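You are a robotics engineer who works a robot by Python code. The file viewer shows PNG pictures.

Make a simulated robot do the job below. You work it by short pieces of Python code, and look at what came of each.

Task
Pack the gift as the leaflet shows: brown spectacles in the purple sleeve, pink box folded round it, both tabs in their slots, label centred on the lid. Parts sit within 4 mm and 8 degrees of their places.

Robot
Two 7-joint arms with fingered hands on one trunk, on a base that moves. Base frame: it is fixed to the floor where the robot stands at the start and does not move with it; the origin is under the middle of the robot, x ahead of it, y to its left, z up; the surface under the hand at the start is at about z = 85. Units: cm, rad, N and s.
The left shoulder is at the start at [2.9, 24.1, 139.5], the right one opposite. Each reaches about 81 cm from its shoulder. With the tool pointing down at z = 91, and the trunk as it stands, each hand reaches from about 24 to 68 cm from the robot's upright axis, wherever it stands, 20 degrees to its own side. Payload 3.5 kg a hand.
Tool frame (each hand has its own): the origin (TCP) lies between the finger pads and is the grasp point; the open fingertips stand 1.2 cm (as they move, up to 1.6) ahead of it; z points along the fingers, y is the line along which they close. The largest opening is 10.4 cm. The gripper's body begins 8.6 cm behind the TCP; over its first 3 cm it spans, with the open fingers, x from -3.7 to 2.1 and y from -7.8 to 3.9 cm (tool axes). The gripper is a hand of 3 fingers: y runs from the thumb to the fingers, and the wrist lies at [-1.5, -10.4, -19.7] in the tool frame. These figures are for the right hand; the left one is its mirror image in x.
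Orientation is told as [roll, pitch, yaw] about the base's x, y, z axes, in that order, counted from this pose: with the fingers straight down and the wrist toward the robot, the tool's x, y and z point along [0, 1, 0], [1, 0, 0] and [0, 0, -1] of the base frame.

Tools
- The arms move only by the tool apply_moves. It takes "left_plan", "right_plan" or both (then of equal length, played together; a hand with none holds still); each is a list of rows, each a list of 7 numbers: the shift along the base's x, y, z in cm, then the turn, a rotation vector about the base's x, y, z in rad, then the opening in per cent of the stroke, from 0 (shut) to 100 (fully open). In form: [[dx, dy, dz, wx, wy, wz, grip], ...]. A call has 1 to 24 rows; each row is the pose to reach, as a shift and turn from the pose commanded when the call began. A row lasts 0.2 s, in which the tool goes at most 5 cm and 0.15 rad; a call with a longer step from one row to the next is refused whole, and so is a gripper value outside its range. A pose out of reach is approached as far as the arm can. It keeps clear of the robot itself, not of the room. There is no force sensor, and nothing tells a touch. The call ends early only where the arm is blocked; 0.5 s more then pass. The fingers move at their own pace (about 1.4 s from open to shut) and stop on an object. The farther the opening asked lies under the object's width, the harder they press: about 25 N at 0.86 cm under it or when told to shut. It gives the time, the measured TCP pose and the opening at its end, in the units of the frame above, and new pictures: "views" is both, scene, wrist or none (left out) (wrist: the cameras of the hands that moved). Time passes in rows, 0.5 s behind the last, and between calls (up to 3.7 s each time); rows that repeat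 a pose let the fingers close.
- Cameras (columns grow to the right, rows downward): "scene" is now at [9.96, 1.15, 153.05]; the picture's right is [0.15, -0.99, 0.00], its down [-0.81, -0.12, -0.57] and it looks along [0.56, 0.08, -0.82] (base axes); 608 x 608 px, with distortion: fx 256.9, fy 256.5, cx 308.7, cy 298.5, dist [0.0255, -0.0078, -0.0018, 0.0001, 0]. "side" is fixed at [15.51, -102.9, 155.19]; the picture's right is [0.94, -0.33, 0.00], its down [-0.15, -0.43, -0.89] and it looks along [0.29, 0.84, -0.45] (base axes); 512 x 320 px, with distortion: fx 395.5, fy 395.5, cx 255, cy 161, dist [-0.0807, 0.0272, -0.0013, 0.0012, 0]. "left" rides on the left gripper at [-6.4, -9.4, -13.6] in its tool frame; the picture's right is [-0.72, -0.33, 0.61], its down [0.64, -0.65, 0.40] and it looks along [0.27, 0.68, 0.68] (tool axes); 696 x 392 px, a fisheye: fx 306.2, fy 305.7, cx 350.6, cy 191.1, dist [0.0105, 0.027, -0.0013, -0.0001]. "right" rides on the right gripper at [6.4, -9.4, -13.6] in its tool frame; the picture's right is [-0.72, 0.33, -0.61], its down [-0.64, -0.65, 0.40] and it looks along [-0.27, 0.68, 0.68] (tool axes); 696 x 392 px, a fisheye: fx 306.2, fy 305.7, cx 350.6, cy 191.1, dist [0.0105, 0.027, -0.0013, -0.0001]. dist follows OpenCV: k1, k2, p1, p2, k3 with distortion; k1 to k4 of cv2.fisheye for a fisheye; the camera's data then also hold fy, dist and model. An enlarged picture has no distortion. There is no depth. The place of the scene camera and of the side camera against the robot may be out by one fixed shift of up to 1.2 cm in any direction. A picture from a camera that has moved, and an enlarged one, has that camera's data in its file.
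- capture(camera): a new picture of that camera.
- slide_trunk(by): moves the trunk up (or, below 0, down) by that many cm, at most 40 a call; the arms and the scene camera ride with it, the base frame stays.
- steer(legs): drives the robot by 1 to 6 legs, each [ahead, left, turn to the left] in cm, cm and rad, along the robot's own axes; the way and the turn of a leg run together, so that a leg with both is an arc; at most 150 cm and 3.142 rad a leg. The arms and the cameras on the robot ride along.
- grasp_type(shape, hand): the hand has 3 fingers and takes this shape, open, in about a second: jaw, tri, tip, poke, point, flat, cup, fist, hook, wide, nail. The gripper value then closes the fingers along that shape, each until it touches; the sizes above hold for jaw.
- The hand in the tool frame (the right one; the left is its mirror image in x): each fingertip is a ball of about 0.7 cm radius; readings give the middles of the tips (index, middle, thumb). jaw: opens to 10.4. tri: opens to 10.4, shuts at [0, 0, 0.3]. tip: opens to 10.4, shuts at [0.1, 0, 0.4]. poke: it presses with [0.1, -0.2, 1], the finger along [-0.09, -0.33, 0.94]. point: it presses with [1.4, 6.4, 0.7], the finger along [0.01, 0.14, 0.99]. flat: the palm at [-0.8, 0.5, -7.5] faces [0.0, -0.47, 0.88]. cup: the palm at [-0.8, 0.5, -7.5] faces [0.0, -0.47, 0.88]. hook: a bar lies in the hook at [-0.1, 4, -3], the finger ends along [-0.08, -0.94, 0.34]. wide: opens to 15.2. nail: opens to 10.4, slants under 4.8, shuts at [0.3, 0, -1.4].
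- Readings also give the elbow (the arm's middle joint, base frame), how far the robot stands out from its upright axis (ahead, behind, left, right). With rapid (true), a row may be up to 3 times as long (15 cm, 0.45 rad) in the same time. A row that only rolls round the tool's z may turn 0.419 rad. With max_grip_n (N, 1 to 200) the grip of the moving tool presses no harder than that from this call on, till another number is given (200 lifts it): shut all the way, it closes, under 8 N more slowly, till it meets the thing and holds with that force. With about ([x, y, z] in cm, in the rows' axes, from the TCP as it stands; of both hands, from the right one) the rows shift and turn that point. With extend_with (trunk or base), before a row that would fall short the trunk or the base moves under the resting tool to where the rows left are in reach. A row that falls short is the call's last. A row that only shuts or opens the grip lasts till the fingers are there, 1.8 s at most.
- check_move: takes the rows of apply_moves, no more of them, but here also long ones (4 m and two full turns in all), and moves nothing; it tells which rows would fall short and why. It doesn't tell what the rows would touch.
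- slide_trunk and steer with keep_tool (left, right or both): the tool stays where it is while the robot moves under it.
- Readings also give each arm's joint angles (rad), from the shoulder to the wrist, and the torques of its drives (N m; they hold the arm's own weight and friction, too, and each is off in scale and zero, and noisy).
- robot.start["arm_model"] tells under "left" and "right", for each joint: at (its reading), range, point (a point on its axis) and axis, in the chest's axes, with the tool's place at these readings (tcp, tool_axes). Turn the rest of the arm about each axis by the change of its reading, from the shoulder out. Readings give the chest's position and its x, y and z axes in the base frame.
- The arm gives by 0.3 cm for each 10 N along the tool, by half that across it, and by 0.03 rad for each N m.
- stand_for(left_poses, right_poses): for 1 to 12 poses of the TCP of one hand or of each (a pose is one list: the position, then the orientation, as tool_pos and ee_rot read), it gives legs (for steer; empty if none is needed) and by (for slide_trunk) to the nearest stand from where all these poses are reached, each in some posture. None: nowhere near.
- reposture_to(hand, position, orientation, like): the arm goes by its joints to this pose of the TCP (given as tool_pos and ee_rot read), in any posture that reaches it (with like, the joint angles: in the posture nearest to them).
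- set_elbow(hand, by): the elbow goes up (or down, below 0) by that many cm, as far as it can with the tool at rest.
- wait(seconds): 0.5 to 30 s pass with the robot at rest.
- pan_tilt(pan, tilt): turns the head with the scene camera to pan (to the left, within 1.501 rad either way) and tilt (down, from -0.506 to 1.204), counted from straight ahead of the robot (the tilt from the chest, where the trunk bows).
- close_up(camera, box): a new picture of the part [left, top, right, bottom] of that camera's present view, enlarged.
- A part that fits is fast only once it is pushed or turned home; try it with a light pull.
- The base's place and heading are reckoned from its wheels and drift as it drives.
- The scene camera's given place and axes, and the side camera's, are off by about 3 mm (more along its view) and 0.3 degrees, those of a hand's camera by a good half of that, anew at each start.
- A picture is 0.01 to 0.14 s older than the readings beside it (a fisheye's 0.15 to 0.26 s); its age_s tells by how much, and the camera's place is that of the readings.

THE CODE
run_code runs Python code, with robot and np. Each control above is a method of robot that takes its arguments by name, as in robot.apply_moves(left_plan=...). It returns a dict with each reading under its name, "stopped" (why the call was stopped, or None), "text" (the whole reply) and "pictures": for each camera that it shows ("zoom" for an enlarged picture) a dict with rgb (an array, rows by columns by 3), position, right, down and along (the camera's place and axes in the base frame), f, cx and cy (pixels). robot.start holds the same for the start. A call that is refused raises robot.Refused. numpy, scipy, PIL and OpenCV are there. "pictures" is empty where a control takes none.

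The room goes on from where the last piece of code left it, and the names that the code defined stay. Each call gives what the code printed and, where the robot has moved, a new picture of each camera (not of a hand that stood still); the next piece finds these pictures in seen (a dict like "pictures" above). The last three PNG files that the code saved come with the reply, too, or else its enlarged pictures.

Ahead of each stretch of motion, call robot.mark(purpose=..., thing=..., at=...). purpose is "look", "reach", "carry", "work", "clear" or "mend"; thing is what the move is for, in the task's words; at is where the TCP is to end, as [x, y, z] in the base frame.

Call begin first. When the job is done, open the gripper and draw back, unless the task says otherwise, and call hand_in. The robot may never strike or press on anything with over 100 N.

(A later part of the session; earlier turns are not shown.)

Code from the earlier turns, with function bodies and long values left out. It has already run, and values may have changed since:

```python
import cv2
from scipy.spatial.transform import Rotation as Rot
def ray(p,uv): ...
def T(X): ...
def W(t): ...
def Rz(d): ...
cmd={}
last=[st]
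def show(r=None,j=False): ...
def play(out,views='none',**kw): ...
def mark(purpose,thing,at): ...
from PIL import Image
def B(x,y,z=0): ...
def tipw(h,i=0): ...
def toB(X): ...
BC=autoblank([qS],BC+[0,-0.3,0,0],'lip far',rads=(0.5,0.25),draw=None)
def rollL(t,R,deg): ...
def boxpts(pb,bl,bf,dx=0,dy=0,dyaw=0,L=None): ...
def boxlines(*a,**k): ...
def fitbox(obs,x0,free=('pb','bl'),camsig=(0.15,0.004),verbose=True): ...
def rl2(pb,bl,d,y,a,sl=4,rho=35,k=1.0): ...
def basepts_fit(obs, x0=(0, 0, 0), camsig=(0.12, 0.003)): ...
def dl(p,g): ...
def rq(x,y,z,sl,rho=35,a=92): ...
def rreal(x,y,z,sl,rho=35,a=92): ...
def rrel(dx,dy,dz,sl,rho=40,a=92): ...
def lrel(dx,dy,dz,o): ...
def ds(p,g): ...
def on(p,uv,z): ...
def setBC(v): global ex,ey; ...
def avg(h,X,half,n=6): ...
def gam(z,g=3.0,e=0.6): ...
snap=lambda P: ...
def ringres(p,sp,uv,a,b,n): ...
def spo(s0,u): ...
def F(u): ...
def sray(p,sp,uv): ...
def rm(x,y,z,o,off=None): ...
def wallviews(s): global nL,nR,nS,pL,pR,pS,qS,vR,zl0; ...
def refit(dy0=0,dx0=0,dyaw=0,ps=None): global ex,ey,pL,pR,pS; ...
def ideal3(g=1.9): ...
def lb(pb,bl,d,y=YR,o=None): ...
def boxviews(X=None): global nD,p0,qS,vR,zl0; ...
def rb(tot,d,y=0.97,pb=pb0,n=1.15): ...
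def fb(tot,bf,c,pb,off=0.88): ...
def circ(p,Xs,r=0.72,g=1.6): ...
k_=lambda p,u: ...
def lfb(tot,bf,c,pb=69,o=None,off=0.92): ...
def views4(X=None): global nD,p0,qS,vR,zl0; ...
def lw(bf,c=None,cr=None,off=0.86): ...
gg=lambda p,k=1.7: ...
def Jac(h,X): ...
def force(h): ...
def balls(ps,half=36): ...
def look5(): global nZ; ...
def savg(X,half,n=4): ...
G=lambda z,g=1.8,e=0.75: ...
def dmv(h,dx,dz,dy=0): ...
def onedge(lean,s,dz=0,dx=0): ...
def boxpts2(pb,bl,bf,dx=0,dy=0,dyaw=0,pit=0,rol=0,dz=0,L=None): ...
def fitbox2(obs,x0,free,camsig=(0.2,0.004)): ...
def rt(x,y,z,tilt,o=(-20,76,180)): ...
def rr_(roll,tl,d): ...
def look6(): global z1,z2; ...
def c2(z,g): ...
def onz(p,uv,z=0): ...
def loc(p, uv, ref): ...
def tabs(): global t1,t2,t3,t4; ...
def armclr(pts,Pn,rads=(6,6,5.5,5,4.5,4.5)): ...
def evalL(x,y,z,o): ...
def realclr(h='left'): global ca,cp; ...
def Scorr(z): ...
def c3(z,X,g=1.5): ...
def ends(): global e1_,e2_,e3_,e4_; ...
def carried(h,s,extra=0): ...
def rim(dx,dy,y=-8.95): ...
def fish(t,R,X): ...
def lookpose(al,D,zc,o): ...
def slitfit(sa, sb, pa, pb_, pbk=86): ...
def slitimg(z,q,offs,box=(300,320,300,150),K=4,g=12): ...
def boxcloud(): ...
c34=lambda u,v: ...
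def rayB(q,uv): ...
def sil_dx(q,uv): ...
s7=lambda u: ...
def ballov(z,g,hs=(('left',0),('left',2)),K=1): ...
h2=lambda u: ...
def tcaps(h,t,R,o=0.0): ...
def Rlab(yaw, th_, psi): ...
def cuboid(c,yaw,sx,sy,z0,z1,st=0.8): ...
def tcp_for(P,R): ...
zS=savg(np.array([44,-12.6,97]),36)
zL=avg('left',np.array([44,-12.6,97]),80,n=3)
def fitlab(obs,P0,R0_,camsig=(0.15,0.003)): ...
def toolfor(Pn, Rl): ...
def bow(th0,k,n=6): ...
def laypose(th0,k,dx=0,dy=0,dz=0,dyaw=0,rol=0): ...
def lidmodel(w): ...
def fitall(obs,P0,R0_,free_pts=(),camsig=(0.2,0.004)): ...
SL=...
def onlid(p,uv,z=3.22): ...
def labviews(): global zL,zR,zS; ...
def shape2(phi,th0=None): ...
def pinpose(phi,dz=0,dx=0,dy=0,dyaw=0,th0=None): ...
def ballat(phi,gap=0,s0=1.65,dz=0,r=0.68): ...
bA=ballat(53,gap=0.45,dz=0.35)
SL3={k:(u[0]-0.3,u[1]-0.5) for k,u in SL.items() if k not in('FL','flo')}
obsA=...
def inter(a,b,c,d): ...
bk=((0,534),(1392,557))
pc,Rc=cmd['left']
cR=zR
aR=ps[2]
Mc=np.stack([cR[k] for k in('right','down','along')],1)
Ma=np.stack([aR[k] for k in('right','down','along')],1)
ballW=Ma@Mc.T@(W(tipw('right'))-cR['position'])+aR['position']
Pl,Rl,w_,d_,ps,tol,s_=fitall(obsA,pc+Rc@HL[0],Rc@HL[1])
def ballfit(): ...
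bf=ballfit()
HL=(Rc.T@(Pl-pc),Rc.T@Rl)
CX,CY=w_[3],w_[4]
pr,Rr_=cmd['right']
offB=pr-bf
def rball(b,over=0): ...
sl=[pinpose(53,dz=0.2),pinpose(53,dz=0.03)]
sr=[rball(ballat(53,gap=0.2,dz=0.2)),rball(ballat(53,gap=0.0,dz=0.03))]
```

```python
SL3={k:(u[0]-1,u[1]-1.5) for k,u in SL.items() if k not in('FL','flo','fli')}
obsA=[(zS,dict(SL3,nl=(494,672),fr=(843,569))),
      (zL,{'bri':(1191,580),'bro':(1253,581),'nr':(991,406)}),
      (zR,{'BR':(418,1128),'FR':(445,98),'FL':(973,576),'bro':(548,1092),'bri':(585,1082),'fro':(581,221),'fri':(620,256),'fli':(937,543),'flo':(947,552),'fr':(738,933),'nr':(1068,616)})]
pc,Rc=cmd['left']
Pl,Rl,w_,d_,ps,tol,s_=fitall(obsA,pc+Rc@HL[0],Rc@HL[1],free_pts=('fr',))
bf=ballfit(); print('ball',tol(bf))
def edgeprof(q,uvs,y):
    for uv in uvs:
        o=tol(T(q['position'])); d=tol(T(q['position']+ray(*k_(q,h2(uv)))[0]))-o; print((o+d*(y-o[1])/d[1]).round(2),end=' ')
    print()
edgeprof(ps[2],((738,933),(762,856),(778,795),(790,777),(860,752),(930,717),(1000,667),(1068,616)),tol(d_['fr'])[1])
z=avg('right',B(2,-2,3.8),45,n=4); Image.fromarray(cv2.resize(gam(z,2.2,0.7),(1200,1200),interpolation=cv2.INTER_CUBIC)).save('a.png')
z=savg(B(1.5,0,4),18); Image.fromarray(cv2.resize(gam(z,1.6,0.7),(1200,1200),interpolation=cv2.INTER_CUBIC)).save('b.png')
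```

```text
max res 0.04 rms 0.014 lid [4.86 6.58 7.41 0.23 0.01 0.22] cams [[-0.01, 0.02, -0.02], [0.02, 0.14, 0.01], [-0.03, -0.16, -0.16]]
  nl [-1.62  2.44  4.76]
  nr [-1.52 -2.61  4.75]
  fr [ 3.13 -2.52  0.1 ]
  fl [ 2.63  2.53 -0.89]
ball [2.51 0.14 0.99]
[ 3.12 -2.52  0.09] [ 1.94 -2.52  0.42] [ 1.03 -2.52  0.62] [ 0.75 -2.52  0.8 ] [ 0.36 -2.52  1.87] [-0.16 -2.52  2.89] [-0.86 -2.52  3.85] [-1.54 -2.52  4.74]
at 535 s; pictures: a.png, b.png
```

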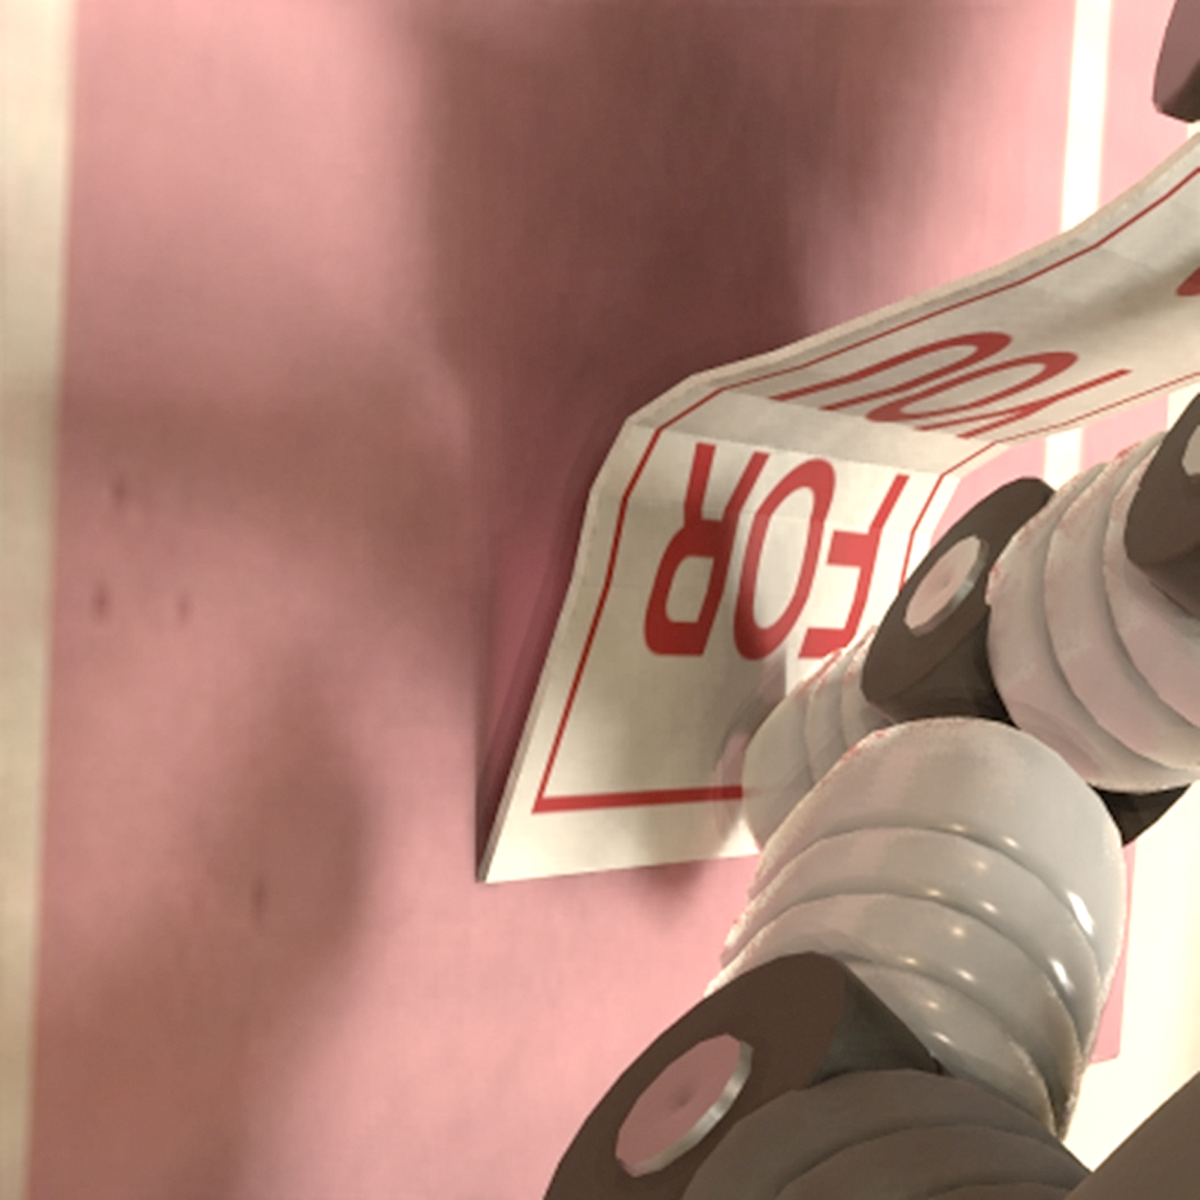

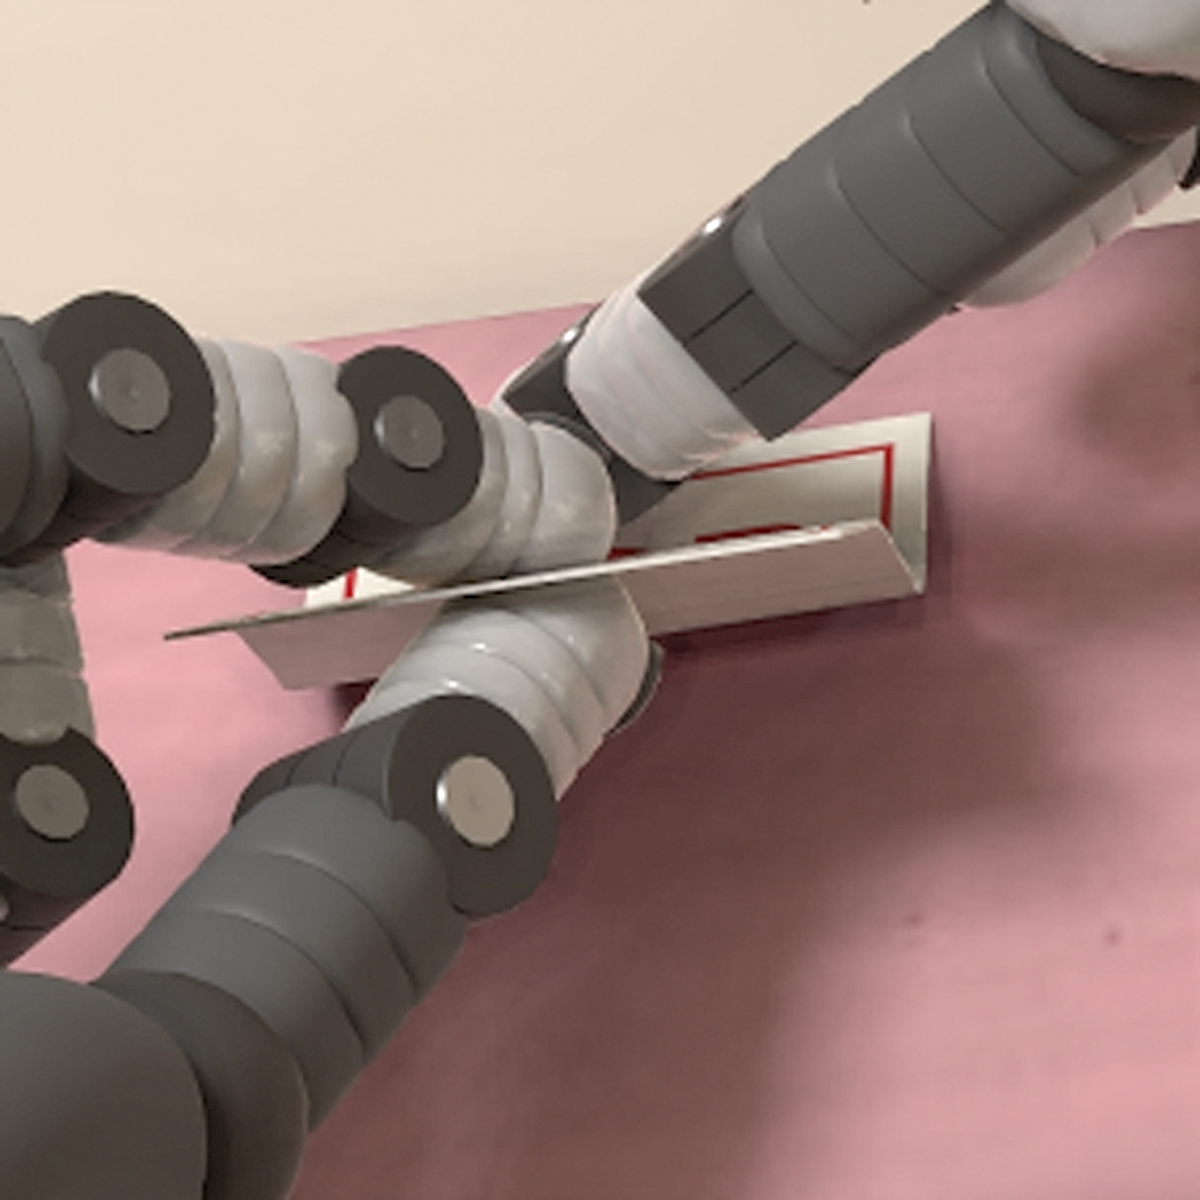

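```python
pl_,Rl_c=cmd['left']; pr,Rr_=cmd['right']
near=(tol(d_['nl'])+tol(d_['nr']))/2; print(near)
dl=np.array([-1.75,0,4.15])-near; dr=np.array([0.45,0.0,0.0])
us=(0.15,0.4,0.7,0.92,1.0); mark('work','label',pr+dr)
play({'left':[(pl_+dl*min(1,u*1.15),Rl_c,0) for u in us],'right':[(pr+dr*u,Rr_,100) for u in us]}); show(); print(last[0]['left_fingertips'],toB(tipw('right')))
labviews()
```

```text
[-1.57 -0.09  4.75]
t 535.8 stopped None base [ 10.6  -22.55] 7.9 chest z 126.65
  left [ 64.03 -10.57  91.29] [ 24.58  30.31 -52.08] w 0.02 err [ 0.02 -0.06  0.02] 0.006 elb [20.84 13.52 99.53]
  right [ 72.91 -14.89  90.22] [127.2    0.52 -39.82] w 9.6 err [-0.43  0.14  0.05] 0.006 elb [ 47.47 -43.58 115.76]
[[-0.5, 0.39, 0.43], [0.87, -0.32, -5.82], [-0.32, -0.55, 0.21]] [3.18 0.26 4.41]
at 536 s; pictures: scene, right, left, side, a.png, b.png, c.png
```

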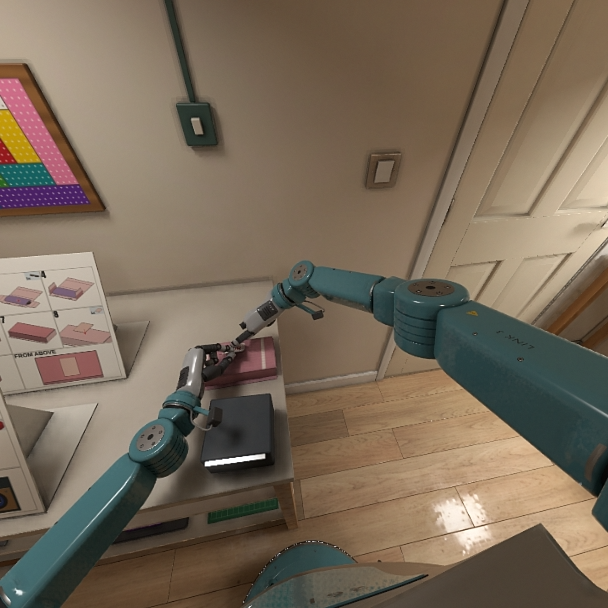

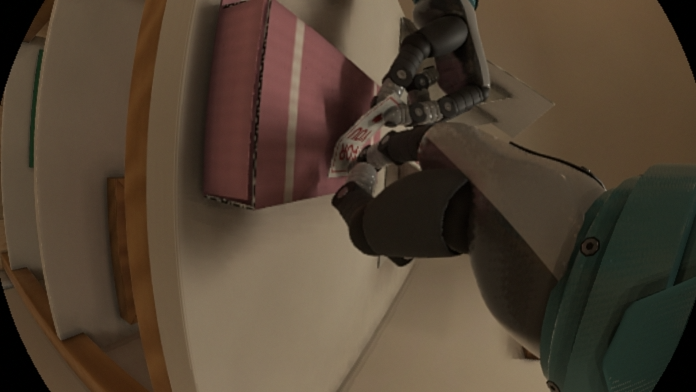

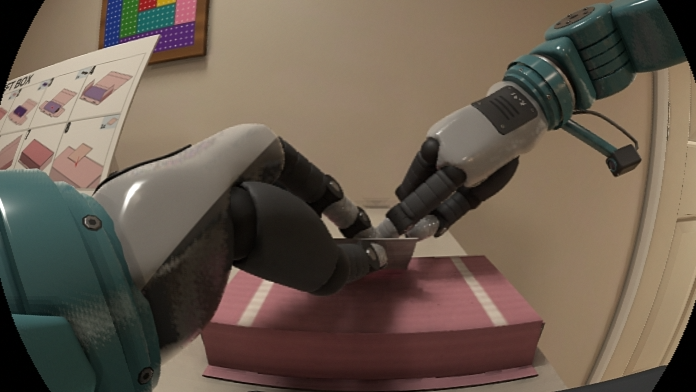

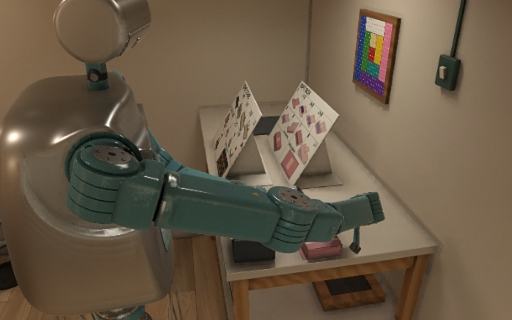

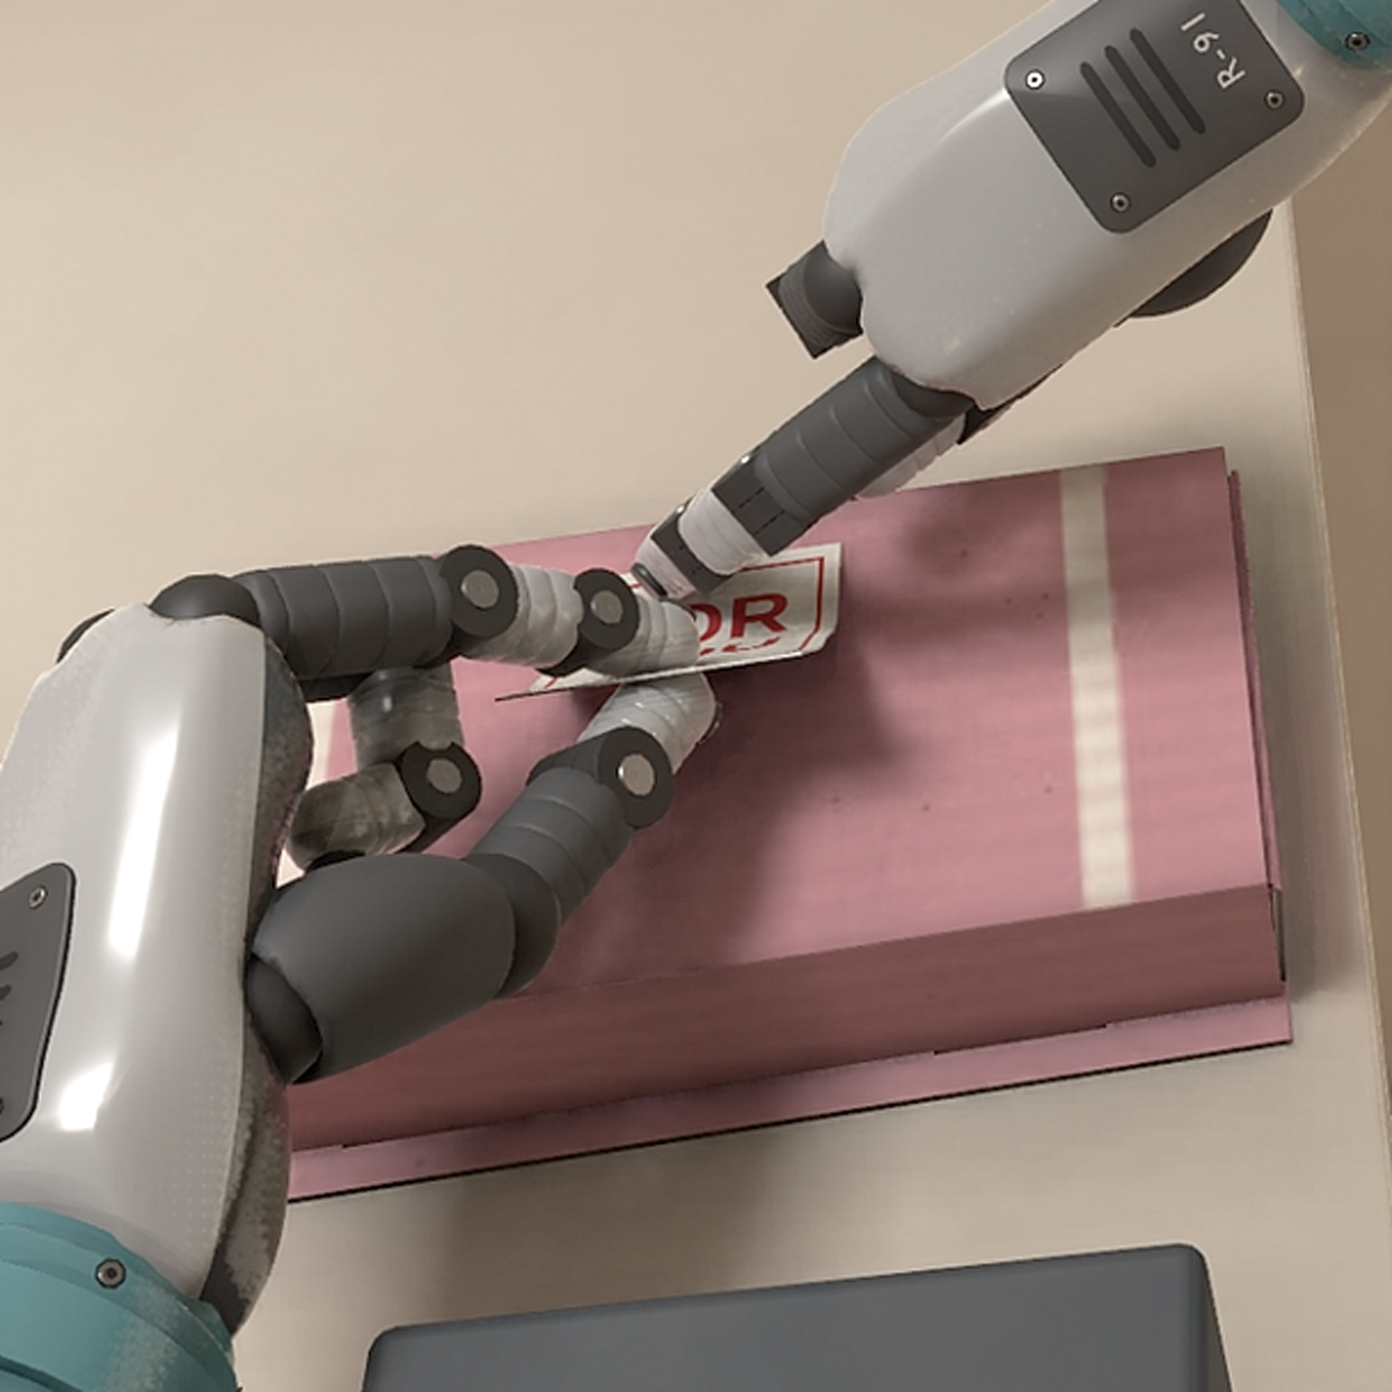

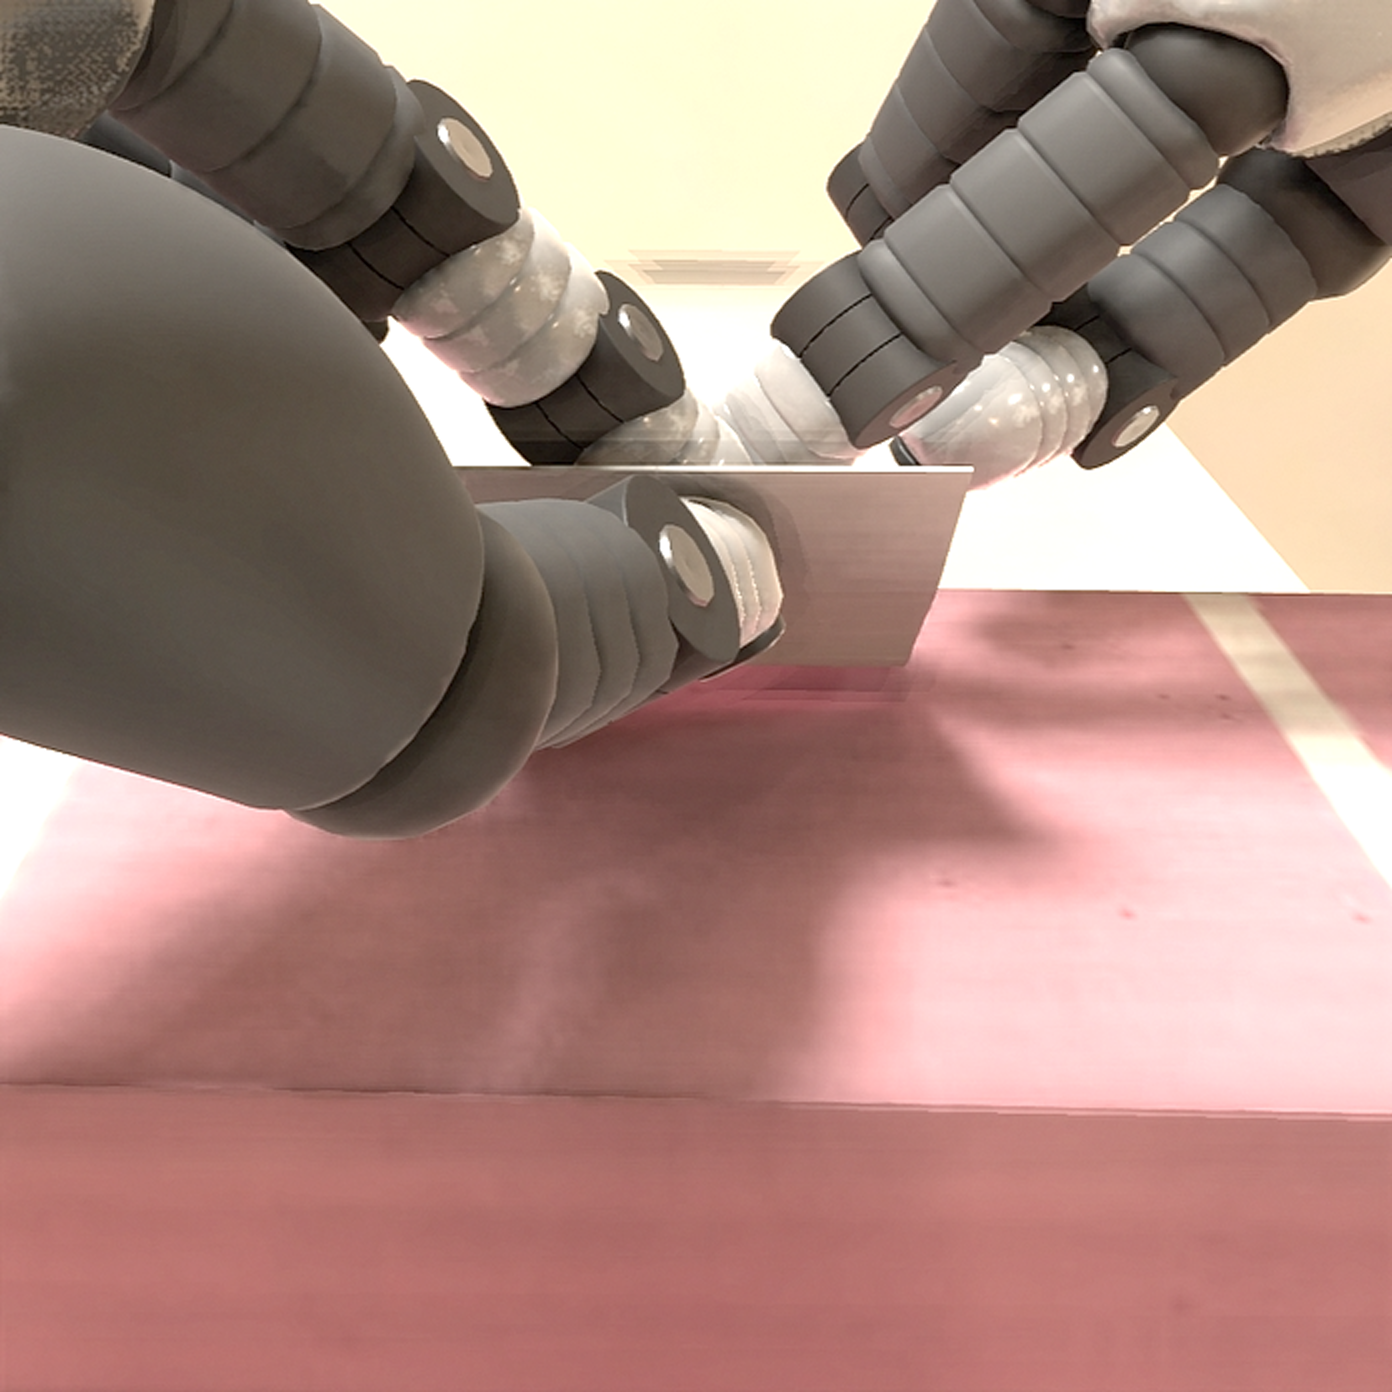

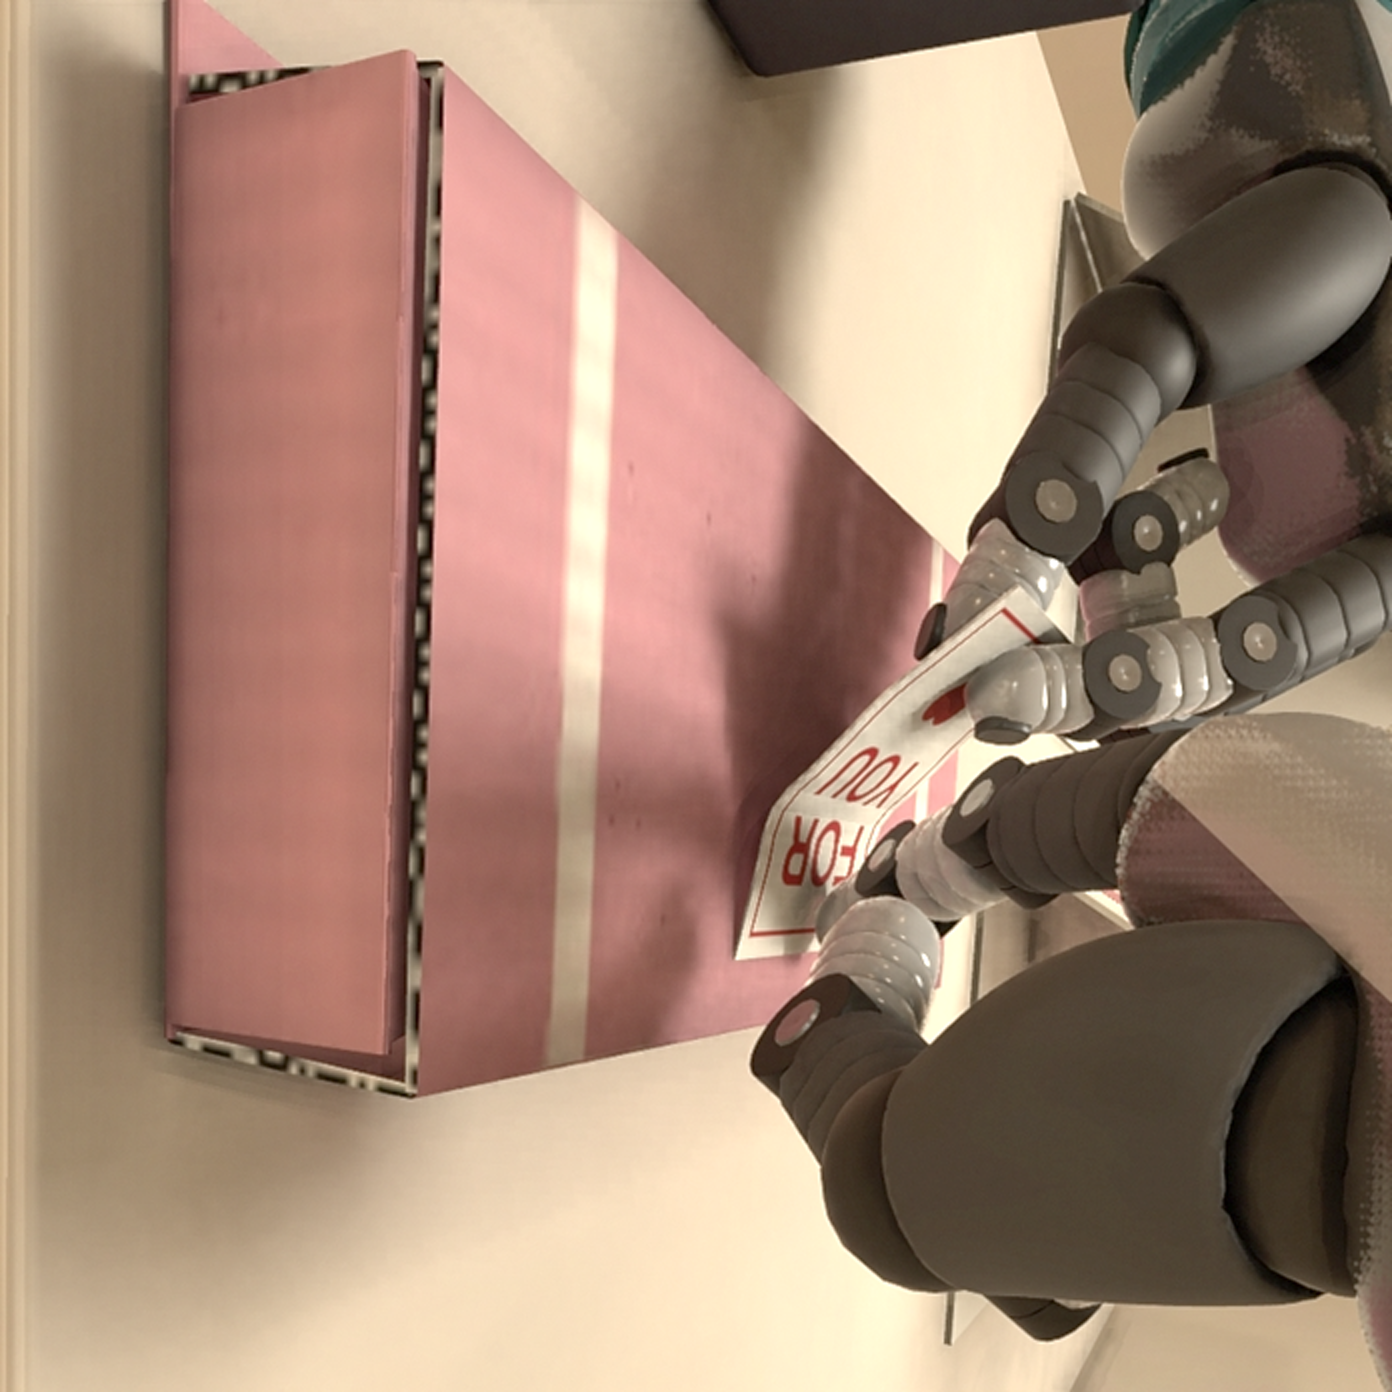

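```python
obsA=[(zS,dict(SL3,nl=(495,700),fr=(840,543))),
      (zL,{'bri':(1181,593),'bro':(1248,594),'nr':(973,469)}),
      (zR,{'BR':(417,1097),'FR':(444,63),'bro':(545,1066),'bri':(583,1059),'fro':(578,193),'fri':(617,231),'fli':(933,539),'flo':(943,549),'fr':(735,960),'nr':(1018,587)})]
pc,Rc=cmd['left']
Pl,Rl,w_,d_,ps,tol,s_=fitall(obsA,pc+Rc@HL[0],Rc@HL[1],free_pts=('fr',))
bf=ballfit(); print('ball',tol(bf))
edgeprof(ps[2],((735,960),(752,872),(766,815),(776,797),(830,742),(890,682),(950,637),(1018,587)),tol(d_['fr'])[1])
print('far edge pts',onlid(ps[0],(840,543),3.28),onlid(ps[0],(783,550),3.28),onlid(ps[0],(622,575),3.28),onlid(ps[2],(735,960),3.28),onlid(ps[2],(815,953),3.28))
z=savg(B(1.5,0,4),18); Image.fromarray(cv2.resize(gam(z,1.6,0.7),(1200,1200),interpolation=cv2.INTER_CUBIC)).save('b.png')
```

```text
max res 0.04 rms 0.012 lid [4.85 6.58 7.43 0.2  0.09 0.15] cams [[0.0, 0.06, -0.04], [0.04, 0.1, -0.07], [-0.06, -0.2, -0.09]]
  nl [-1.73  2.53  4.16]
  nr [-1.68 -2.52  4.07]
  fr [ 3.76 -2.47  0.11]
  fl [ 2.53  2.66 -1.49]
ball [ 2.96 -0.04  1.11]
[ 3.76 -2.47  0.1 ] [ 2.41 -2.47  0.3 ] [ 1.55 -2.47  0.48] [ 1.28 -2.47  0.63] [ 0.45 -2.47  1.44] [-0.41 -2.47  2.3 ] [-1.03 -2.47  3.14] [-1.7  -2.47  4.06] 
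far edge pts [ 3.79 -2.46  0.08] [ 3.82 -1.41  0.08] [3.77 1.53 0.08] [ 3.76 -2.43  0.08] [3.76 0.94 0.08]
at 536 s; pictures: b.png
```

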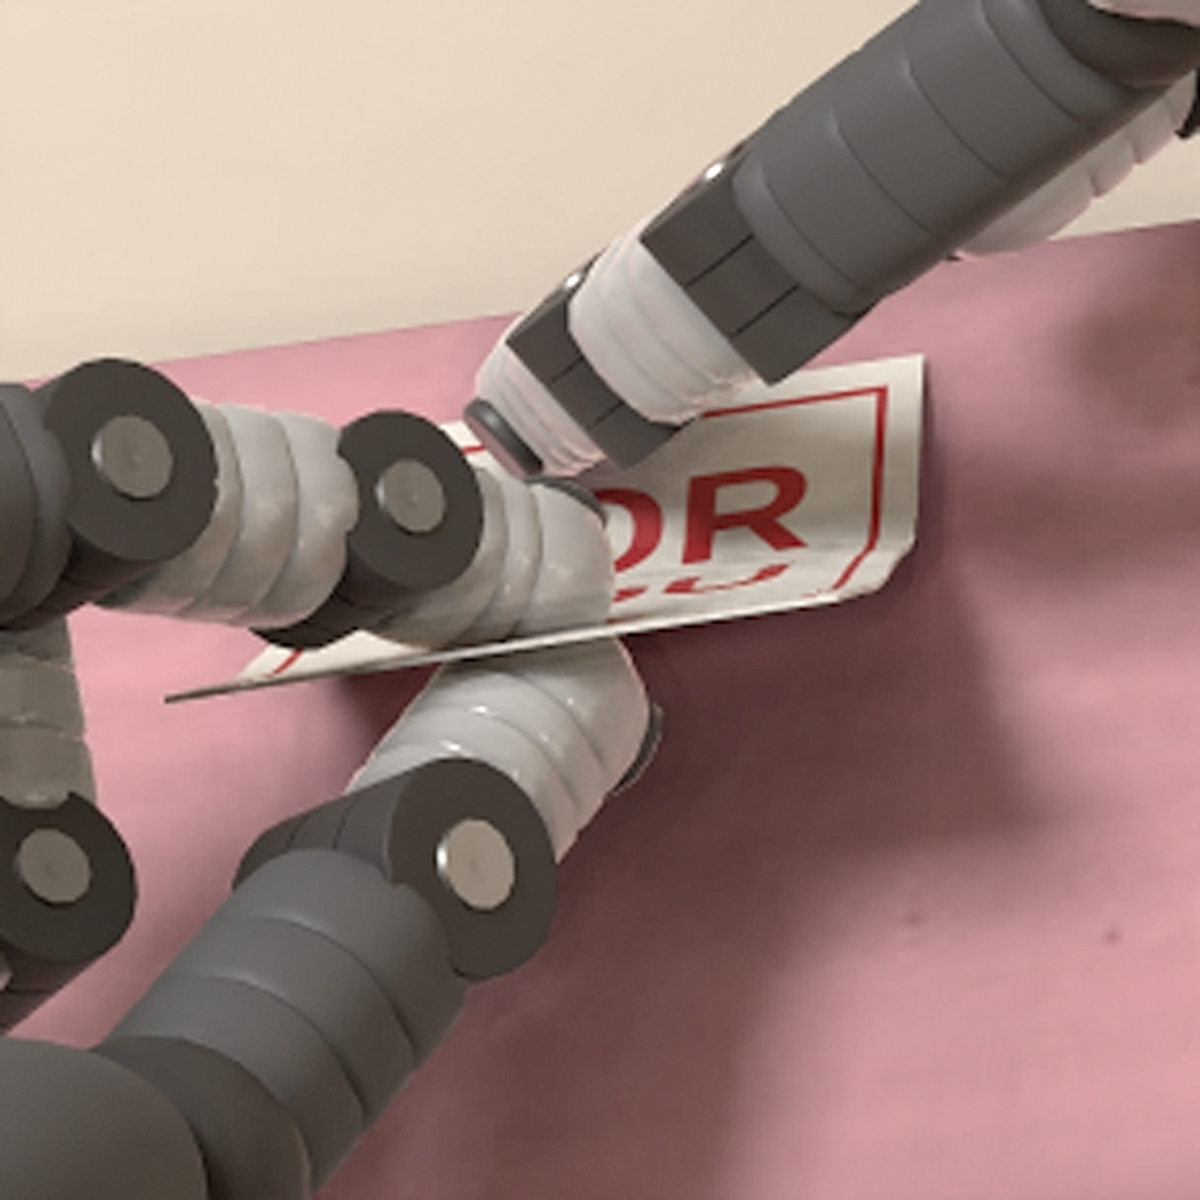

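```python
pl_,Rl_c=cmd['left']; pr,Rr_=cmd['right']
near=(tol(d_['nl'])+tol(d_['nr']))/2
dl=np.array([-2.05,0,3.72])-near; dr=np.array([-0.2,0.0,-0.1]); print(dl)
us=(0.2,0.55,0.85,1.0); mark('work','label',pr+dr)
play({'left':[(pl_+dl*u,Rl_c,0) for u in us],'right':[(pr+dr*u,Rr_,100) for u in us]}); show(); print(last[0]['left_fingertips'],toB(tipw('right')))
labviews()
```

```text
[-0.34 -0.01 -0.39]
t 536.8 stopped None base [ 10.6  -22.55] 7.9 chest z 126.65
  left [ 63.83 -10.48  90.96] [ 24.64  30.31 -51.91] w 0.02 err [0.16 0.04 0.09] 0.009 elb [20.72 13.61 99.29]
  right [ 72.92 -14.94  90.12] [127.26   0.52 -39.82] w 0.0 err [-0.21  0.1   0.05] 0.006 elb [ 47.42 -43.87 115.9 ]
[[-0.5, 0.39, 0.43], [0.87, -0.32, -5.82], [-0.32, -0.55, 0.21]] [3.19 0.21 4.31]
at 537 s; pictures: scene, right, left, side, a.png, b.png, c.png
```

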